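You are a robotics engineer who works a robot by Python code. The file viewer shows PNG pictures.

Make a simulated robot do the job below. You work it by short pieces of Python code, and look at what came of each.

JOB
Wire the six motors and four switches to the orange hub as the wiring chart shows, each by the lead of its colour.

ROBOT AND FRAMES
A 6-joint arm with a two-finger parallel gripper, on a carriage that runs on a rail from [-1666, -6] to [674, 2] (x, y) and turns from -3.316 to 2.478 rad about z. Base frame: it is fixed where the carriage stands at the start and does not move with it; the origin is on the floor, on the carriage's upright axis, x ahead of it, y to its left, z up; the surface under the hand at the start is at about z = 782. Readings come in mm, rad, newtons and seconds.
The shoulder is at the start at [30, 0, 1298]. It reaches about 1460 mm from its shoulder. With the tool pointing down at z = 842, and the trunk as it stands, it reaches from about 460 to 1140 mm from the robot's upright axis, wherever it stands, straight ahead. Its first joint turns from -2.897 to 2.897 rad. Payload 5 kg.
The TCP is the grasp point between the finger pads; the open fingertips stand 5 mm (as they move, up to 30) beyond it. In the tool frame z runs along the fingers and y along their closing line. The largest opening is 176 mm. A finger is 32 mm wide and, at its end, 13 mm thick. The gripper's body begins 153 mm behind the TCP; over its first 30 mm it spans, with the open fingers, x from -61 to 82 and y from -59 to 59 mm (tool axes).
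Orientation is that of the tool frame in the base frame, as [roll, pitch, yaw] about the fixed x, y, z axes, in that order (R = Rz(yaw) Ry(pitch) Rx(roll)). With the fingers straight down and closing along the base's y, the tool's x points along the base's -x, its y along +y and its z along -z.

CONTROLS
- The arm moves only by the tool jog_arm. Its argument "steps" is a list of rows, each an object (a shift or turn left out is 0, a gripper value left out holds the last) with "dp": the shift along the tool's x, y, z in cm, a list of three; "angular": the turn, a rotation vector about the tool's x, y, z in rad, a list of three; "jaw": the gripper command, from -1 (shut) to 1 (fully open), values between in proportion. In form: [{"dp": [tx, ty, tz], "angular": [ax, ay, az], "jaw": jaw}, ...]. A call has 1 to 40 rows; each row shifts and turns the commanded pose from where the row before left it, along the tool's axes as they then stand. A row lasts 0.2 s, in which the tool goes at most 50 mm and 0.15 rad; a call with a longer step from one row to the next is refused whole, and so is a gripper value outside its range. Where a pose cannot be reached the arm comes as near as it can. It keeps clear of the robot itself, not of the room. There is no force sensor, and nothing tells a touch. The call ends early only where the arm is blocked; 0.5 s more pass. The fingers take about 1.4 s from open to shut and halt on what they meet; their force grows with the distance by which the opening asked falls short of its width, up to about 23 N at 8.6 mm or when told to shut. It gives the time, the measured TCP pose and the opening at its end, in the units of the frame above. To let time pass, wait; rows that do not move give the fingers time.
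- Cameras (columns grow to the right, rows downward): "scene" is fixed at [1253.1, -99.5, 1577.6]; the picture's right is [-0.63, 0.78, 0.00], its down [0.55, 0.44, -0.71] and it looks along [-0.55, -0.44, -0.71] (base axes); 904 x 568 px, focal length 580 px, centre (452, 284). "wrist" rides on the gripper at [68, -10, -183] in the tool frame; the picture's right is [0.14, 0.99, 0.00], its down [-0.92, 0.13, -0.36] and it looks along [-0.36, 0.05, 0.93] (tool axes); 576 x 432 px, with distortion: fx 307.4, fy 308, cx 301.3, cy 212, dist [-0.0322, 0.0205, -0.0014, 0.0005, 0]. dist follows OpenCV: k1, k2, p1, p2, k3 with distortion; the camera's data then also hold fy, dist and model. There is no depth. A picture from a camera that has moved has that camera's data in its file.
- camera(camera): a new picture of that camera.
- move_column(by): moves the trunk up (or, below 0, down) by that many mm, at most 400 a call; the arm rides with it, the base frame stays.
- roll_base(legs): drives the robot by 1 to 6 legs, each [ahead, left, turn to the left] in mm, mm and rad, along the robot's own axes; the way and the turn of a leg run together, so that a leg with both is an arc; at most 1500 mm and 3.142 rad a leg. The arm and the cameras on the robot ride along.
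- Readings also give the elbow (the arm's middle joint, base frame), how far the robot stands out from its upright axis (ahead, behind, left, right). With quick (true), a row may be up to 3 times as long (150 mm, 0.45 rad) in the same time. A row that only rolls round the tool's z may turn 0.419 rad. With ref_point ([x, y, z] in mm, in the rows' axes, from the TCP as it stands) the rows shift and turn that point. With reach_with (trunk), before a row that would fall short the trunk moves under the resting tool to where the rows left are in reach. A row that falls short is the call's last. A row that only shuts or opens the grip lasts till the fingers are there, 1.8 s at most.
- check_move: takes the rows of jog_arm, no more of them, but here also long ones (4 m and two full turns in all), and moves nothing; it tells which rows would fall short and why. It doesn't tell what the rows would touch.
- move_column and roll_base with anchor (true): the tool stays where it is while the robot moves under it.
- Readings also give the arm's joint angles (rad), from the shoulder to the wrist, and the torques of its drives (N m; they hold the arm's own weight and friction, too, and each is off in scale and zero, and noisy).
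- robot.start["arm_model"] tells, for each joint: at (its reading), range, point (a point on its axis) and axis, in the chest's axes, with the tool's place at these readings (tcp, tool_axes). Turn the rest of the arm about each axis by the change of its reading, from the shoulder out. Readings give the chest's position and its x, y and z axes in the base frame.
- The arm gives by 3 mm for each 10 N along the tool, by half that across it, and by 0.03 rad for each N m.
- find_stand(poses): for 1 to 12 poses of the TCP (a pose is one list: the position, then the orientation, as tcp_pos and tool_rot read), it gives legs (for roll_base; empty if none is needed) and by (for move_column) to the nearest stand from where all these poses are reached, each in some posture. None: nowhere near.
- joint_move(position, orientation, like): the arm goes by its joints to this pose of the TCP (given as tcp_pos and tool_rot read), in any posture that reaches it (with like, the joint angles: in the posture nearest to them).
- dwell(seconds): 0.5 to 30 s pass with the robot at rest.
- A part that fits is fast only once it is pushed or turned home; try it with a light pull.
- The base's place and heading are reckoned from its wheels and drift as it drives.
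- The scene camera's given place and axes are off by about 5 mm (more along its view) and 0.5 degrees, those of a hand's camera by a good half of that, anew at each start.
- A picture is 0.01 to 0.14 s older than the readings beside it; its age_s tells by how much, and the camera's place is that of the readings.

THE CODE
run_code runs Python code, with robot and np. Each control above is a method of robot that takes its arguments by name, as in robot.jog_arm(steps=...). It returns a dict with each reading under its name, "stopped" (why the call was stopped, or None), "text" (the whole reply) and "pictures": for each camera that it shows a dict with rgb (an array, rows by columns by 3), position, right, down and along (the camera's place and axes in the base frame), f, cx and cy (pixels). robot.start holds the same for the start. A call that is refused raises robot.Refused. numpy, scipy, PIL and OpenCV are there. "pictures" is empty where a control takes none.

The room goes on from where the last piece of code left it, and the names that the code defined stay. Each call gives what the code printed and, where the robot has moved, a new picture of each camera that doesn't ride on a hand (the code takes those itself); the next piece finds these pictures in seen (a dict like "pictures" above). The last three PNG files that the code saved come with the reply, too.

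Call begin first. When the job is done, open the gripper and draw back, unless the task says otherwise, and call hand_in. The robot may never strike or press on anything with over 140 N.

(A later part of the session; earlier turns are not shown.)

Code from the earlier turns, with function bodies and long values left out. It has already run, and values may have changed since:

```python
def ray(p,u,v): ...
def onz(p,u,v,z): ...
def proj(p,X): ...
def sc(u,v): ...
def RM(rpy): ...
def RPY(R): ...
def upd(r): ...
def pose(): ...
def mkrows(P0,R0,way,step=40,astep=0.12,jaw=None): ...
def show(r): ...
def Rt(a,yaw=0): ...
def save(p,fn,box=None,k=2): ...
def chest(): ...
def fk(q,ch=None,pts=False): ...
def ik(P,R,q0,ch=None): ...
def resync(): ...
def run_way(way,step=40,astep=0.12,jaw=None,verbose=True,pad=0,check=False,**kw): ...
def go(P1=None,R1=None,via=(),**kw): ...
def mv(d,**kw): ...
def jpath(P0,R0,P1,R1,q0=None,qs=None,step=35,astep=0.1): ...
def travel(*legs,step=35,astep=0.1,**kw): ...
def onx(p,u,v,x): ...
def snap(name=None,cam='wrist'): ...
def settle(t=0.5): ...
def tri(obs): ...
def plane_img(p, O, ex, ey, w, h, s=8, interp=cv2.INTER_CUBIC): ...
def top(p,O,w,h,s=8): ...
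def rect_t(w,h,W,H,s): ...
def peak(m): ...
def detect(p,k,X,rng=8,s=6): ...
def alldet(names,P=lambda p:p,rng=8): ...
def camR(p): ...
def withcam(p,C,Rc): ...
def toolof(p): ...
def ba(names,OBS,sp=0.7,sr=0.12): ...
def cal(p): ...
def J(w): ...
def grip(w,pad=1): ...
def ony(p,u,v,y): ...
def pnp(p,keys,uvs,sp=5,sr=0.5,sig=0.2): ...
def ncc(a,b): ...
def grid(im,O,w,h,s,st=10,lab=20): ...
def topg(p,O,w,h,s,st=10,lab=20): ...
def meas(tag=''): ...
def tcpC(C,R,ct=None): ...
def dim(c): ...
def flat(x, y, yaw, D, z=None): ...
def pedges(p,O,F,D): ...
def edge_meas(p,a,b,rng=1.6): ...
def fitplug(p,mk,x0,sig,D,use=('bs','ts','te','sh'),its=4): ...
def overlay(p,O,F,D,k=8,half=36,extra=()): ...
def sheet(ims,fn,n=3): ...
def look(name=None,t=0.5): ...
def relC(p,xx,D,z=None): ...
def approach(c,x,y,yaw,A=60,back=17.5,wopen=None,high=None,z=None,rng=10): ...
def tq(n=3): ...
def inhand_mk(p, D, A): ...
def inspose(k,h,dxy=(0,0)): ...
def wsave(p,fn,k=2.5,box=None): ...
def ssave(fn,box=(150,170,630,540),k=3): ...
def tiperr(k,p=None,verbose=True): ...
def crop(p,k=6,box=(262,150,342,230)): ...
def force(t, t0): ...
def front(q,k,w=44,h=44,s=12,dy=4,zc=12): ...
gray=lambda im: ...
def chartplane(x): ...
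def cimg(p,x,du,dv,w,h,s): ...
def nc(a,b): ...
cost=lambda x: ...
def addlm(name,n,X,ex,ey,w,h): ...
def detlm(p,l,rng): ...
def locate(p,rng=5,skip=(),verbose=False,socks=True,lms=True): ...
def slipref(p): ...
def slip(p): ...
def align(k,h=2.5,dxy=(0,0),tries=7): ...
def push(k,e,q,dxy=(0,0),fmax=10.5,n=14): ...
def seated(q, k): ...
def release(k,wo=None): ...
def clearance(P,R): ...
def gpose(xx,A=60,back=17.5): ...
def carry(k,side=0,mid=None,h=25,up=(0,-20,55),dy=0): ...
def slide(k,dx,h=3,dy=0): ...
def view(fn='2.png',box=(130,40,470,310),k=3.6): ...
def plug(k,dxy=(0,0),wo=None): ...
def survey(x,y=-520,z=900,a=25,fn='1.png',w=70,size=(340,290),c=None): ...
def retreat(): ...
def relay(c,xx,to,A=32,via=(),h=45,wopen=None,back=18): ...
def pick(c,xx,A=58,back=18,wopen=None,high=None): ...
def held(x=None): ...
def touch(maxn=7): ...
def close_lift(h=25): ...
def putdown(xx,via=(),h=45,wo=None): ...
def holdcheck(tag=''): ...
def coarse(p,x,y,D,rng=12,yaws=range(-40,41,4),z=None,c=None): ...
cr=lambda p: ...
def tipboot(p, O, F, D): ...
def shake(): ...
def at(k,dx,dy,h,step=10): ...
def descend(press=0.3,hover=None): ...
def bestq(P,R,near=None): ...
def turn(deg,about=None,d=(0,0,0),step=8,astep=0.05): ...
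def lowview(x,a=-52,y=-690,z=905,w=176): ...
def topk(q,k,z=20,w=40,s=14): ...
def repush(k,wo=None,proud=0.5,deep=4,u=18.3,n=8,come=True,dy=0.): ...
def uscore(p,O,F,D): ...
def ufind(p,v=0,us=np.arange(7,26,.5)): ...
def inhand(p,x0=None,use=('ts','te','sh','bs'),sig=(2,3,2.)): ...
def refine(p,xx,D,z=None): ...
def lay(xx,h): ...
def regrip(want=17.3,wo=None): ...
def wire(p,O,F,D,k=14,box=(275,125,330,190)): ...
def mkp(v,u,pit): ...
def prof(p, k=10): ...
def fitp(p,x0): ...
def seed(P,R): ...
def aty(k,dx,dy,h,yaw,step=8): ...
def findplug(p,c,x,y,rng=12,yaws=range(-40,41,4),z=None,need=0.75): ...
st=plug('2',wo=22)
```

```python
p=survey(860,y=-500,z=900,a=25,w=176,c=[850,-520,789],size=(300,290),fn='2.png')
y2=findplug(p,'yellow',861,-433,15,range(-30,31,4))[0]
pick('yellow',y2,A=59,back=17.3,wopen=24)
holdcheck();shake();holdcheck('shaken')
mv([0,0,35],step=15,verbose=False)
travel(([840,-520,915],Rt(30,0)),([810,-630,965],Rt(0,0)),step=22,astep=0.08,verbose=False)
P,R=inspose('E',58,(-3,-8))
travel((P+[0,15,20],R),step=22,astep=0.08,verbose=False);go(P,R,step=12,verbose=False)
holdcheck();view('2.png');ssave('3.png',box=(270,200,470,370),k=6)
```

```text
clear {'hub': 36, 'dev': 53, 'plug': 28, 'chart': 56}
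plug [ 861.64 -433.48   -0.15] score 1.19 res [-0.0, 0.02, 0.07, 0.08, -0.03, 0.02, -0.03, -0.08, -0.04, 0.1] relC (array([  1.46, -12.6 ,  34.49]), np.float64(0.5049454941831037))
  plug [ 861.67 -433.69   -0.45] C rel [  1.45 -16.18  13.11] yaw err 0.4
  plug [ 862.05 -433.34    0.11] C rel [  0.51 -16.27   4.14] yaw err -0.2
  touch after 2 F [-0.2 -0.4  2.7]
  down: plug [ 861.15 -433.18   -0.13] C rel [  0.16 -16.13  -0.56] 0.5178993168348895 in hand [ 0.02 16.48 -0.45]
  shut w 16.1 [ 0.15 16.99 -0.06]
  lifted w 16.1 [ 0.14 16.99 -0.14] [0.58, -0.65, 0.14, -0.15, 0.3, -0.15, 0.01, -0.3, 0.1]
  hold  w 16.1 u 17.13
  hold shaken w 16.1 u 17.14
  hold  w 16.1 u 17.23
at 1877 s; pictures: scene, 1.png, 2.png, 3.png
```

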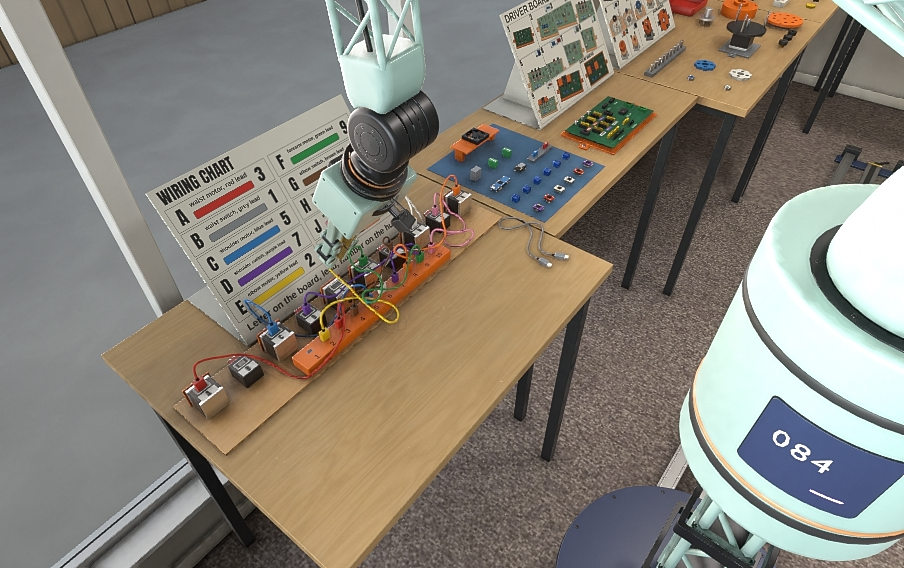

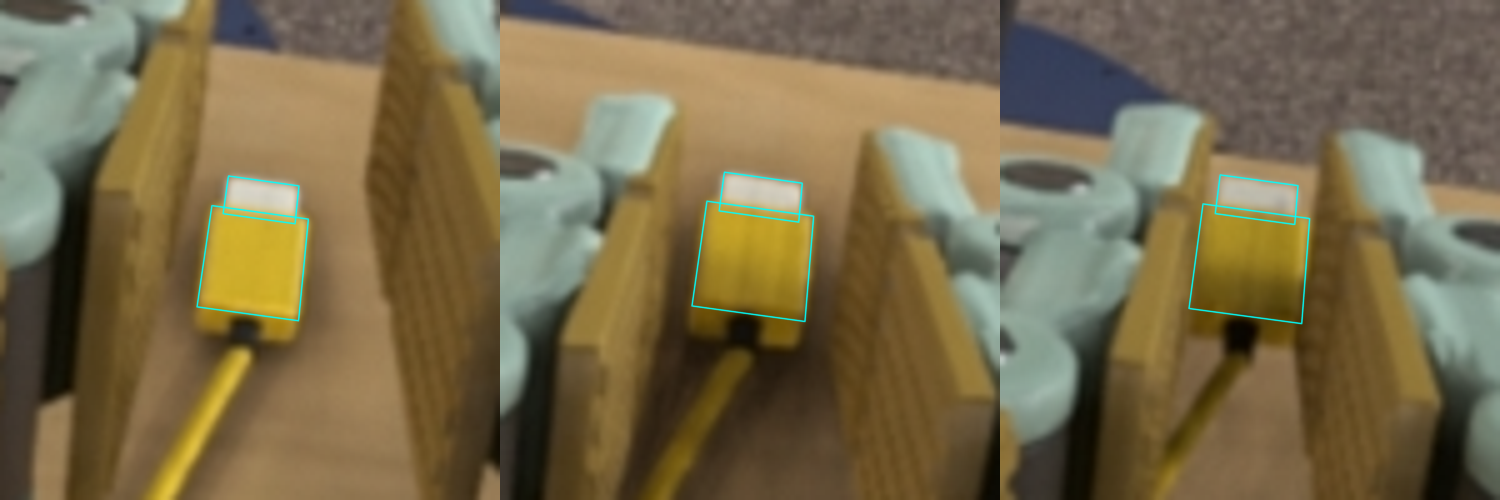

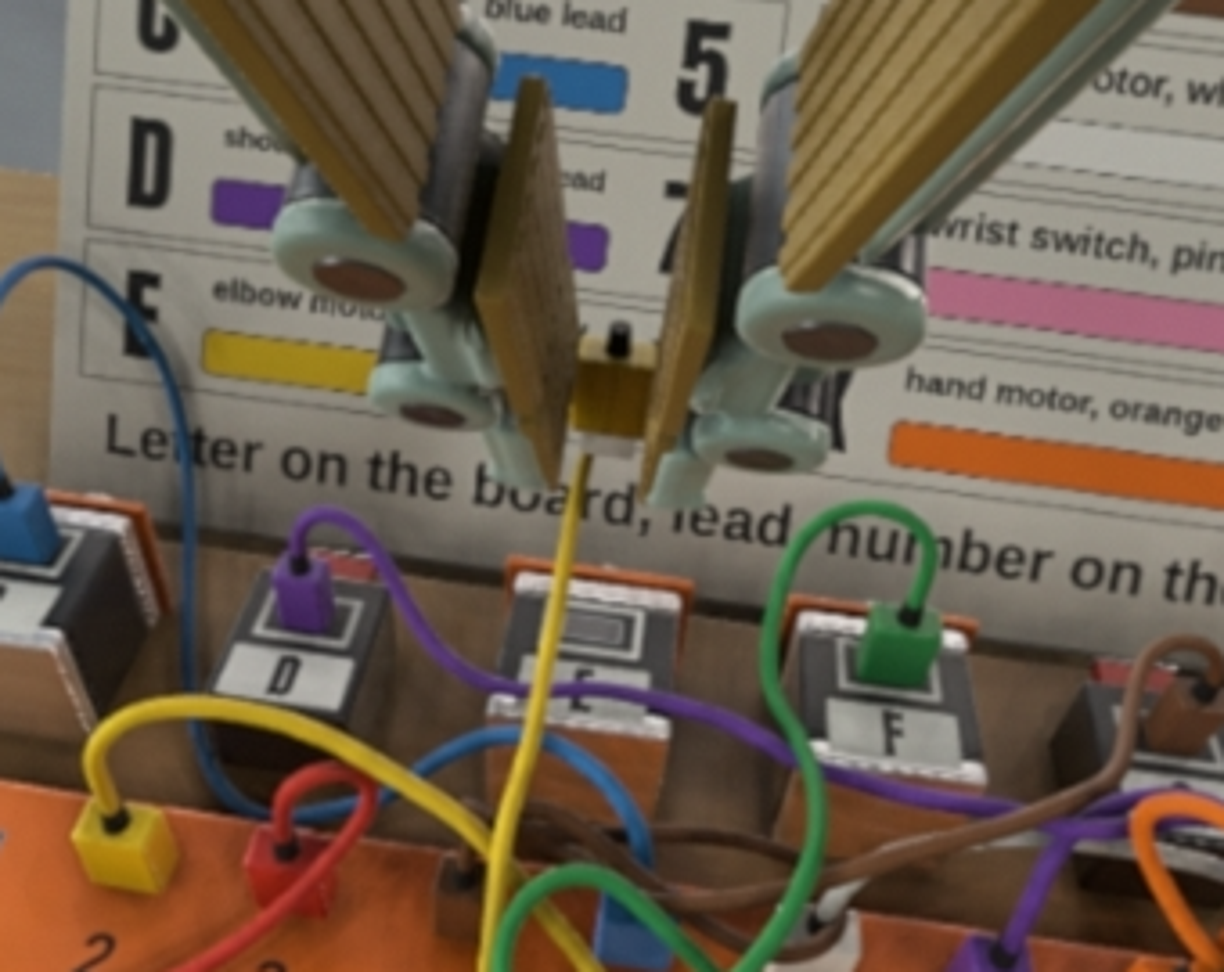

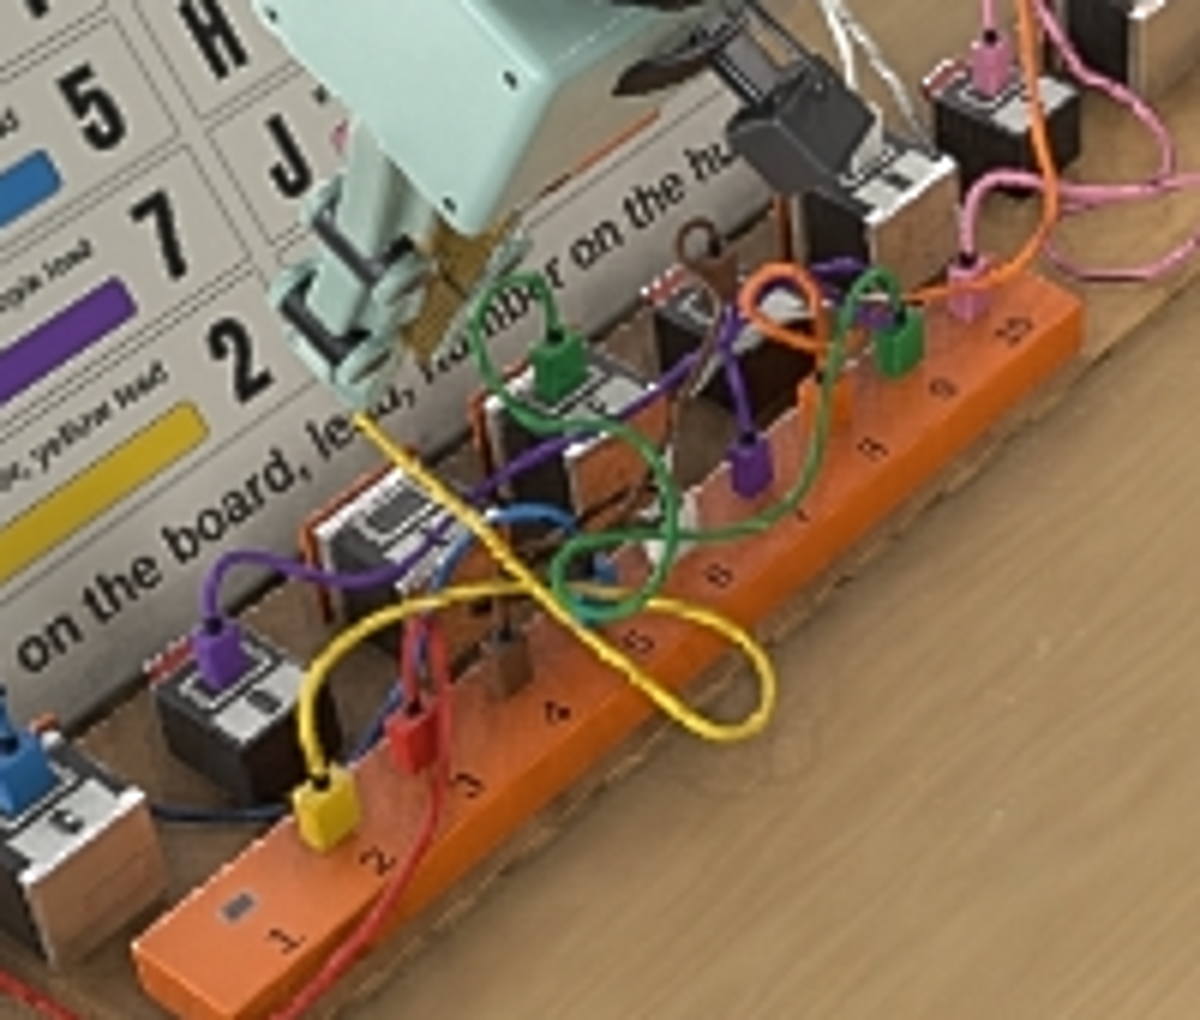

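```python
aty('E',-14,-10,55,48);view('2.png');aty('E',-14,-10,16,48,step=6)
view('1.png');ssave('3.png',box=(290,230,410,340),k=10)
```

```text
at 1883 s; pictures: scene, 2.png, 1.png, 3.png
```

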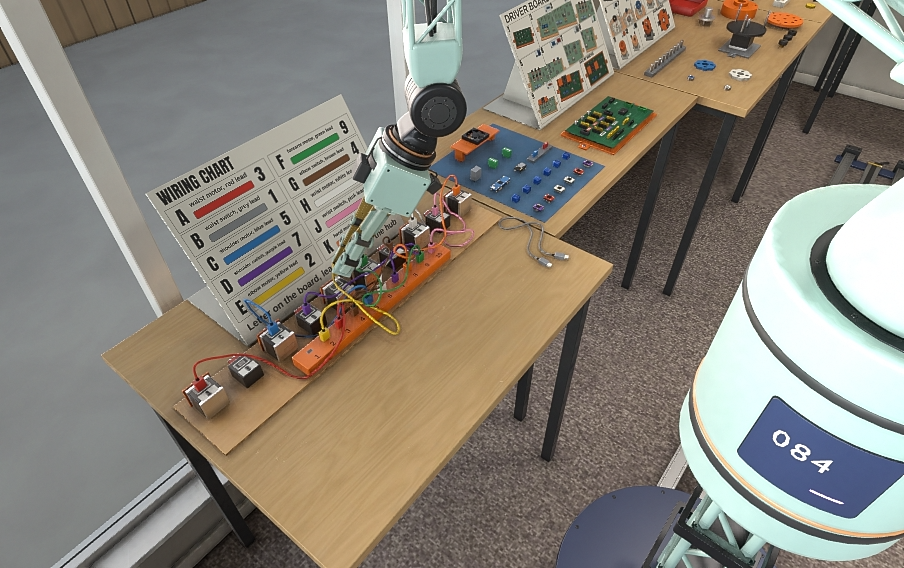

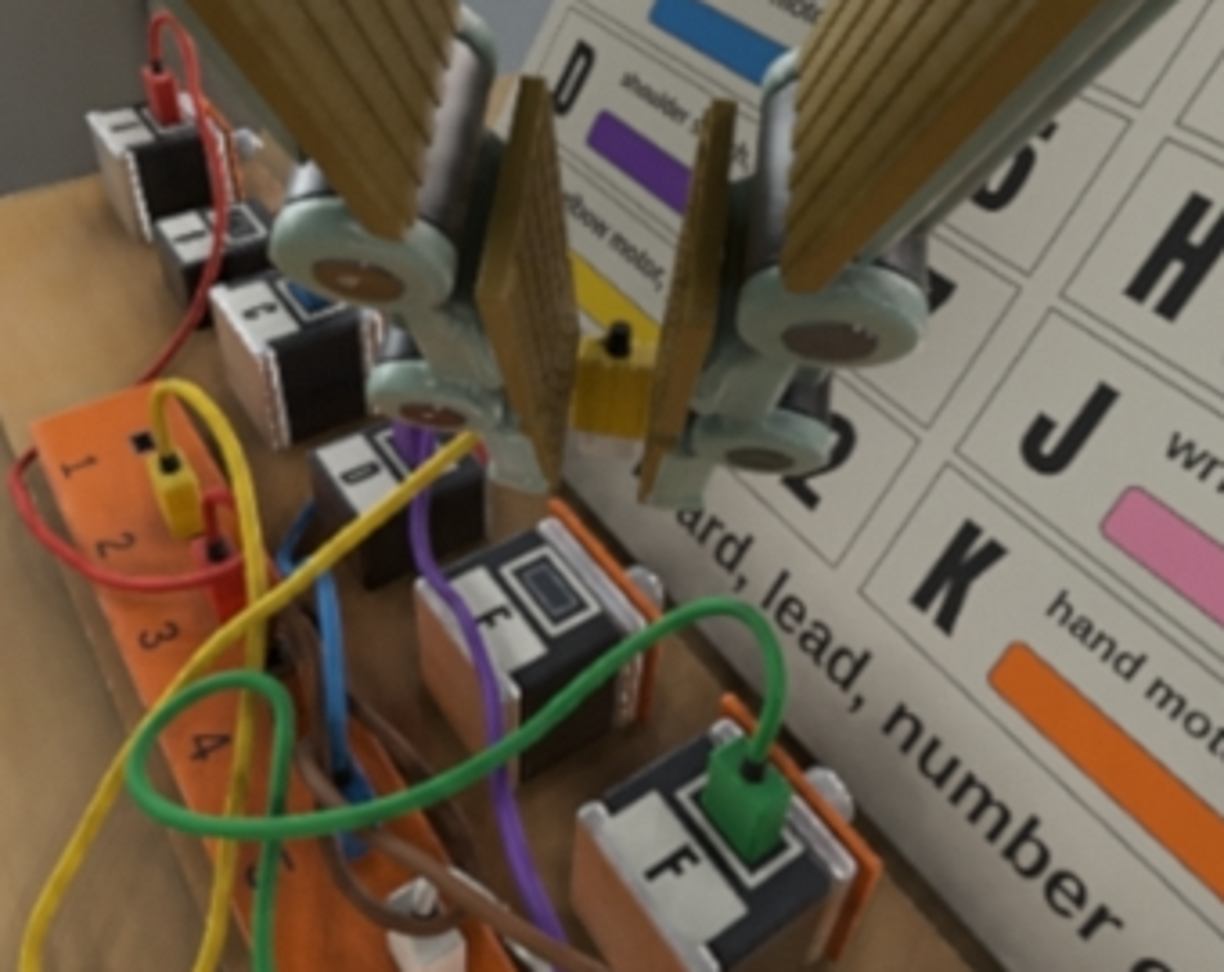

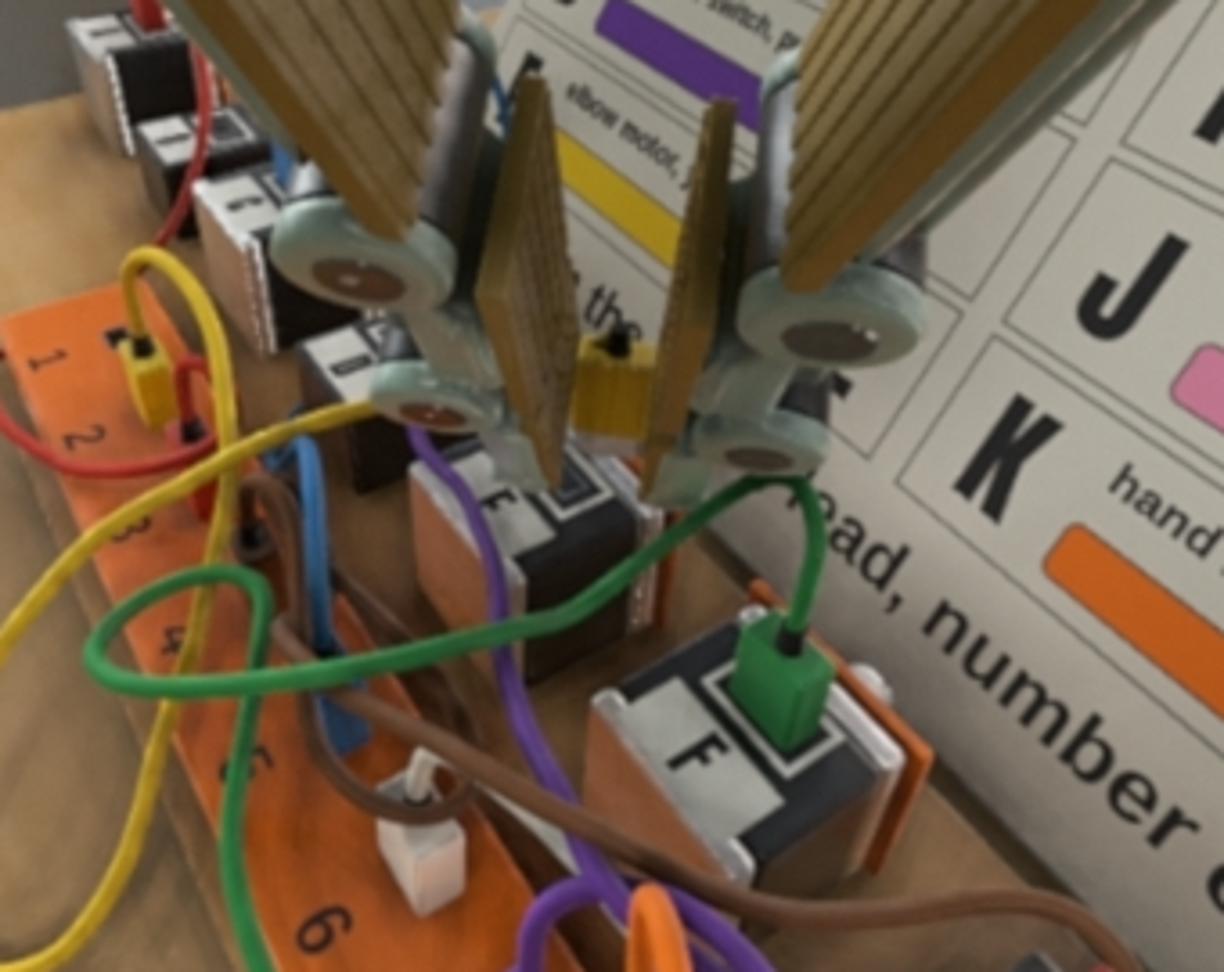

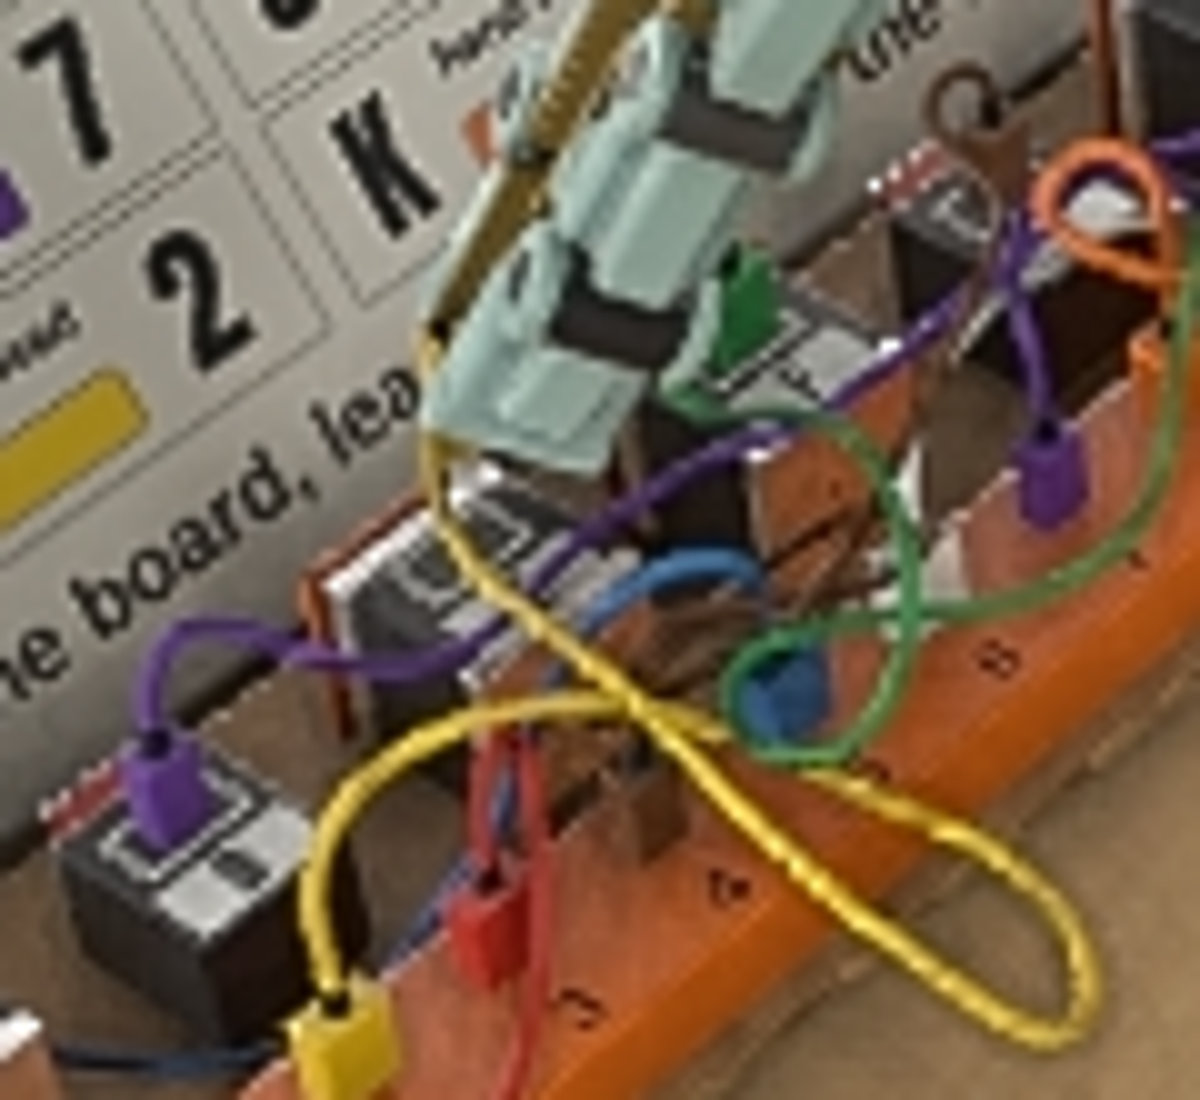

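```python
aty('E',-8,-8,5,48,step=5);aty('E',-6,-8,4,20,step=5);aty('E',-4,-8,3.5,0,step=5);view('3.png');at('E',-4,-1.5,3,step=3)
tiperr('E');view('1.png');ssave('2.png',box=(290,230,410,340),k=10)
```

```text
tip-socket [-0.44  3.41  1.94] rot [ 0.62 -0.33  0.43] n 16 rms 0.10 tq [-6.73, -42.28, 3.53, 2.94, -0.15, -0.91, 0.41]
at 1891 s; pictures: scene, 3.png, 1.png, 2.png
```

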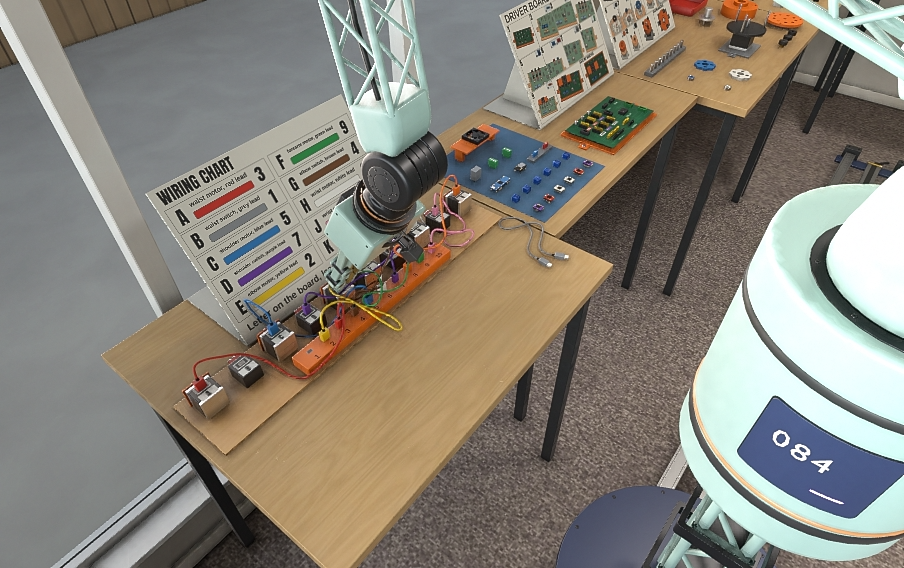

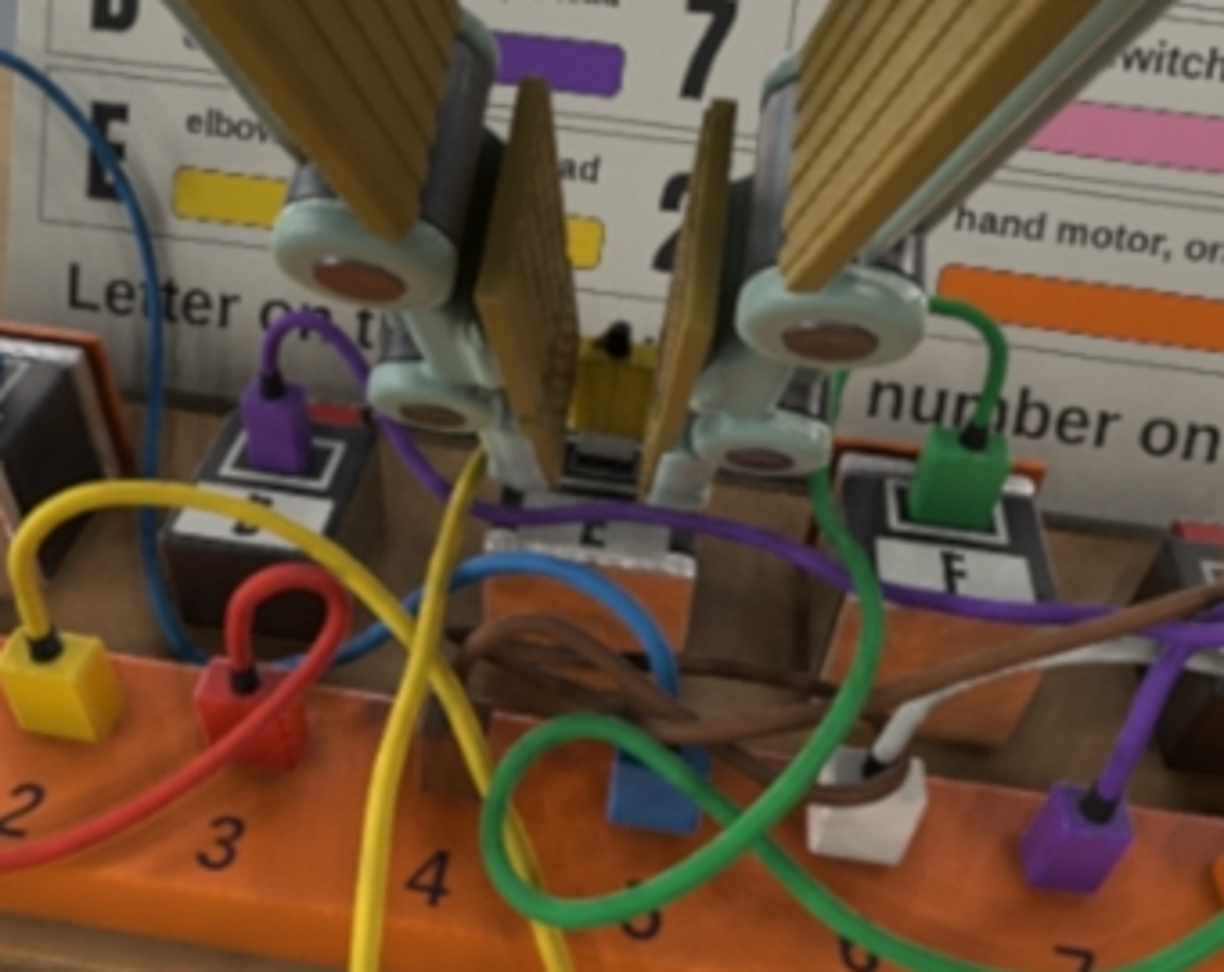

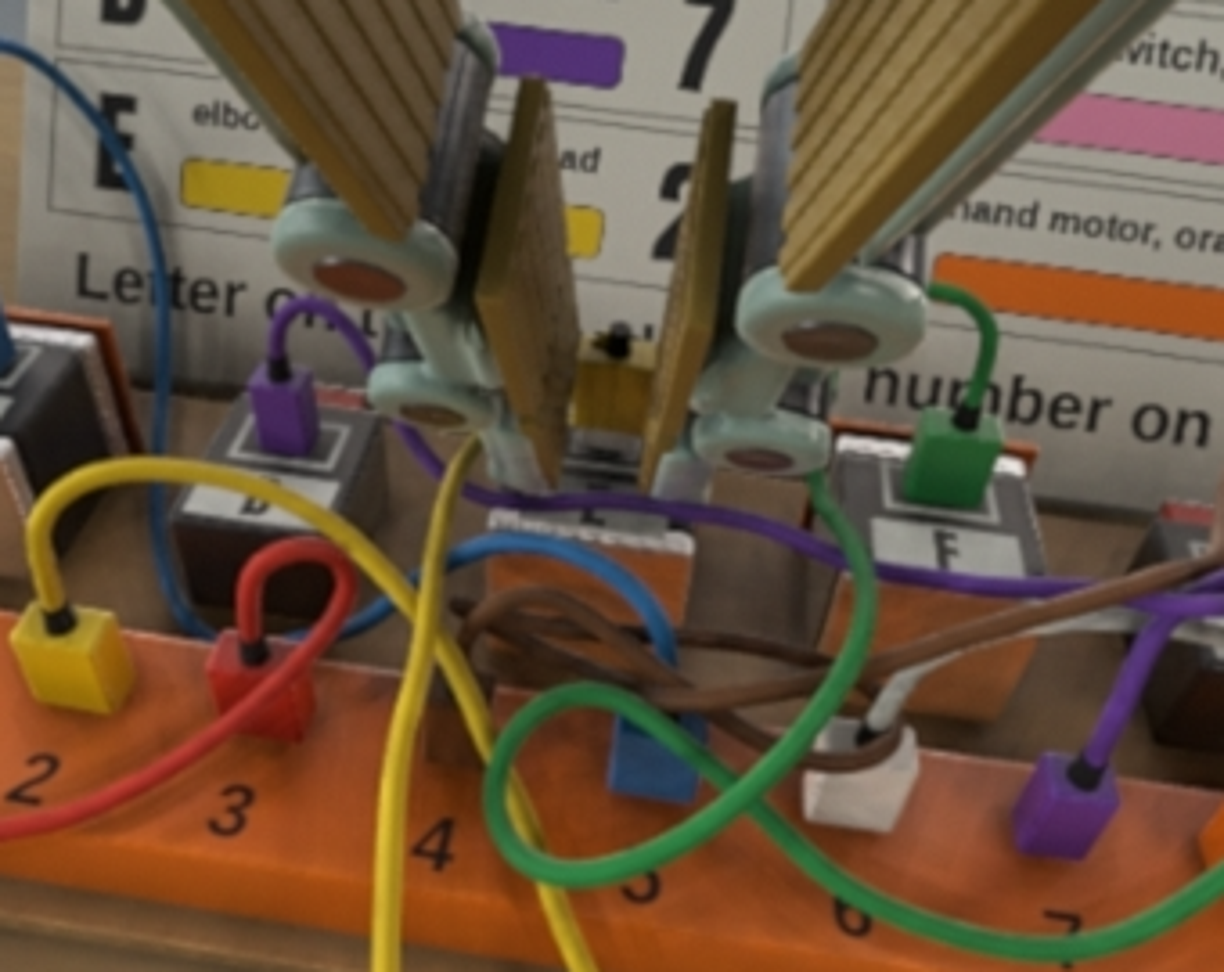

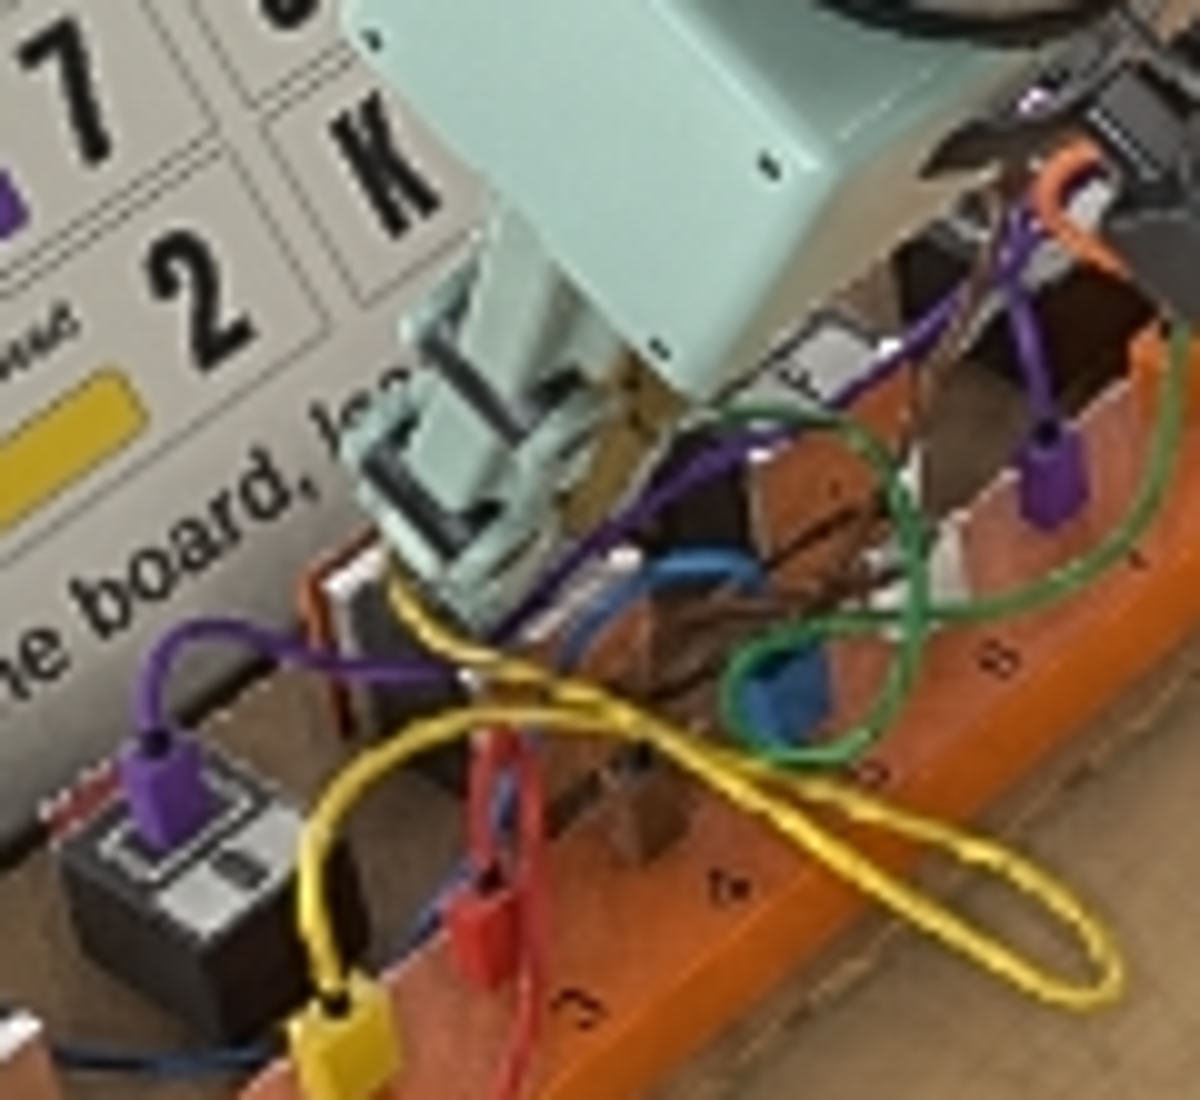

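```python
mv([0,-2.5,1.0],verbose=False)
st=plug('E',wo=22);print(st)
view('2.png');ssave('3.png',box=(290,230,410,340),k=10)
```

```text
aligned after 3 [0.12 0.16 2.15] rot [-0.18 -0.04 -0.2 ] n 16 rms 0.09
  cmd 0.7 tip [-0.36 -0.23  0.58] slip 0.2 (0.98) depth 0.8 F [-0.9  3.1  2.2] n 17
  cmd -0.8 tip [-0.1  -0.23 -0.28] slip 0.1 (0.98) depth -0.2 F [-2.   2.9  3.5] n 18
  cmd -2.3 tip [-0.1  -0.22 -0.38] slip 0.1 (0.98) depth -0.3 F [-0.6 -1.6 -0.3] n 17
  cmd -3.8 tip [ 0.13 -0.33 -1.31] slip 0.1 (0.98) depth -1.2 F [-1.9  2.5  5.9] n 17
  cmd -5.3 tip [ 0.15 -0.32 -2.  ] slip 0.1 (0.99) depth -1.9 F [-0.6  0.2  4.3] n 15
  cmd -6.8 tip [ 0.21 -0.31 -2.5 ] slip 0.1 (0.99) depth -2.4 F [-1.  -2.6  2.6] n 14
  cmd -8.3 tip [ 0.19 -0.22 -5.66] slip 0.1 (0.98) depth -5.5 F [-0.2 -1.2  2.7] n 13
  cmd -9.8 tip [ 0.2  -0.17 -6.55] slip 0.1 (0.98) depth -6.4 F [ 0.1 -1.9  2.1] n 13
  cmd -11.3 tip [ 0.22 -0.56 -6.78] slip 0.3 (0.98) depth -6.5 F [0.5 1.6 9.1] n 14
  cmd -12.8 tip [ 0.21 -0.56 -6.86] slip 0.3 (0.98) depth -6.6 F [-0.3 -1.7  8.3] n 16
  cmd -14.3 tip [ 0.3  -0.23 -7.05] slip 0.4 (0.98) depth -6.7 F [-0.3 -5.5  7.1] n 14
  -> home
  released; seat [-1.5, 13, 0.67, 8]
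  seat [-1.45, 23, 2.15, 0]
home
at 1918 s; pictures: scene, 1.png, 2.png, 3.png
```

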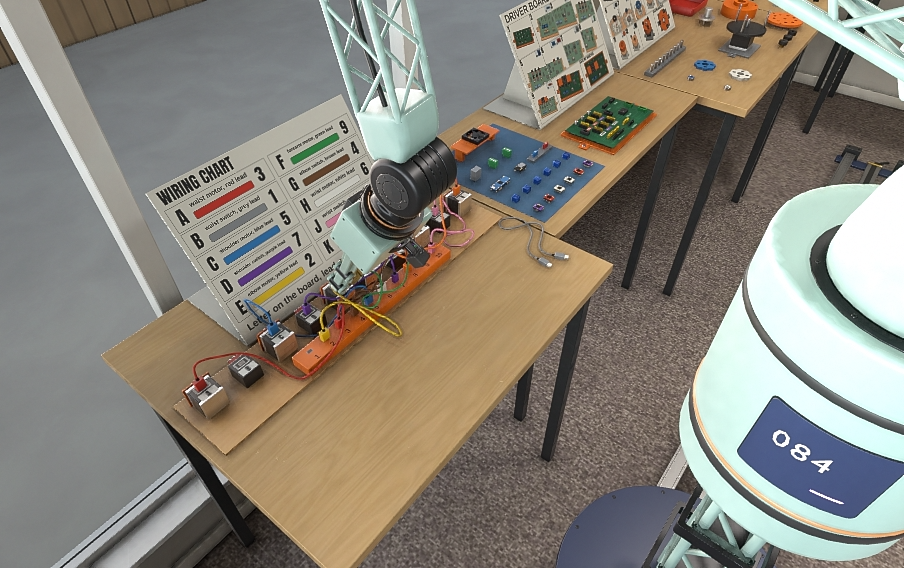

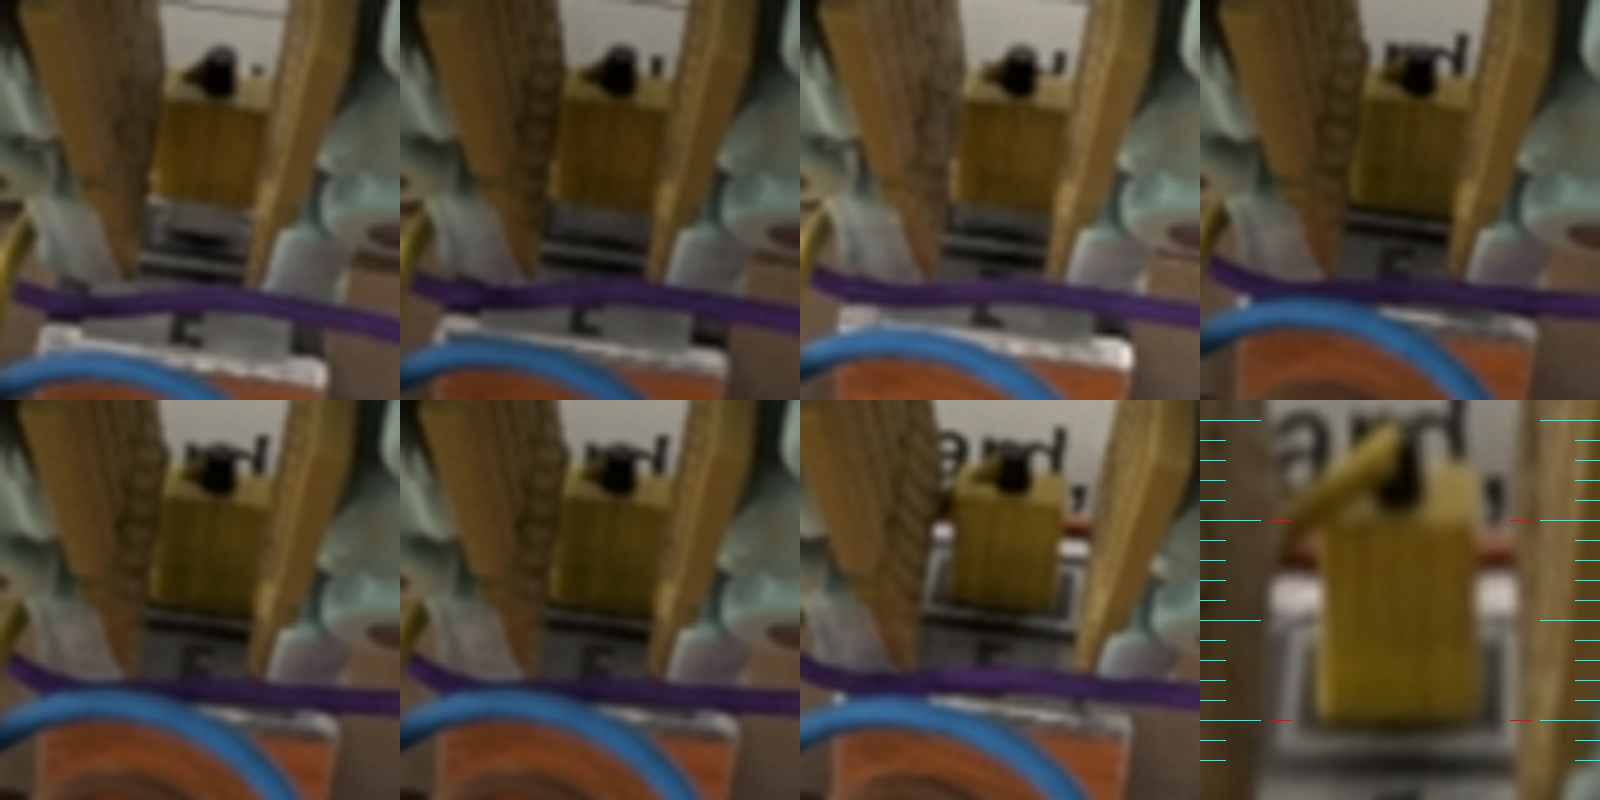

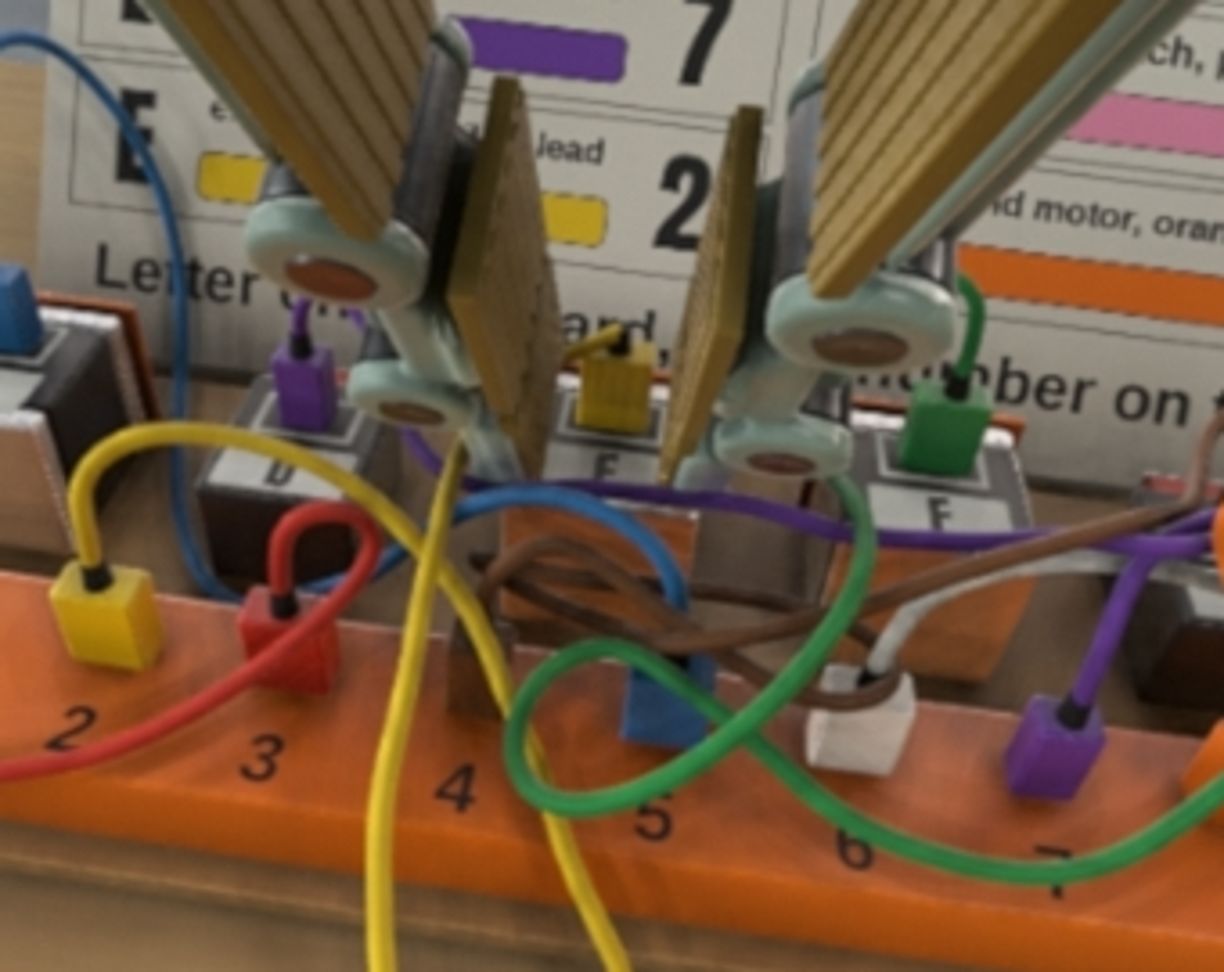

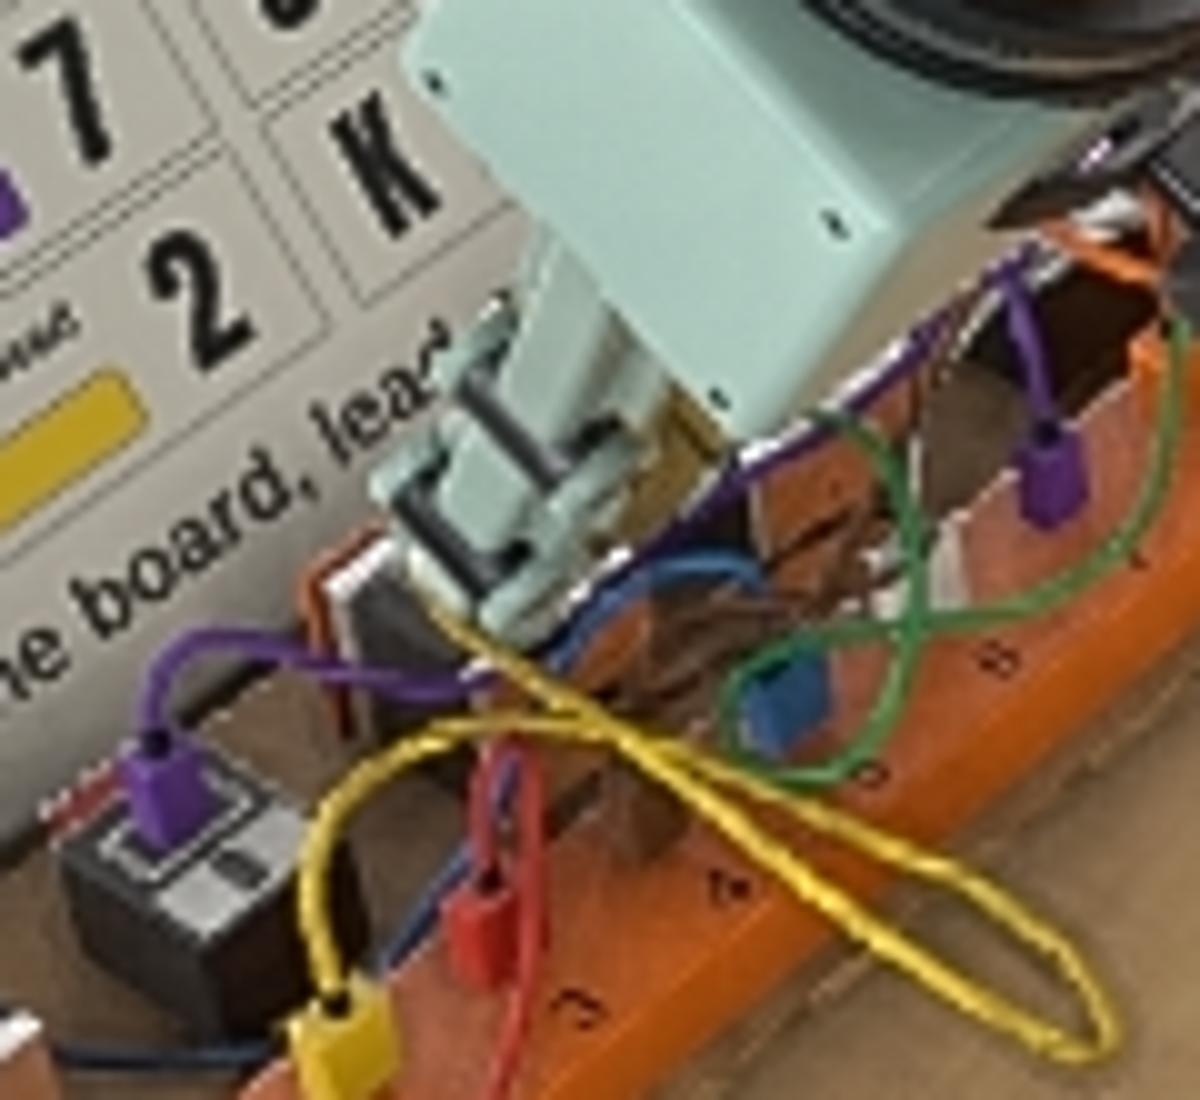

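```python
mv([0,3,30],step=8,verbose=False);mv([0,15,45],step=15,verbose=False)
grip(120)
q=locate((settle(),snap())[1]);wsave(q,'1.png',k=6,box=(200,80,400,240))
sheet([front(q,k,60,60,9,zc=20) for k in 'EFD'],'2.png',3)
ssave('3.png',box=(290,230,410,340),k=10)
```

```text
at 1922 s; pictures: scene, 1.png, 2.png, 3.png
```

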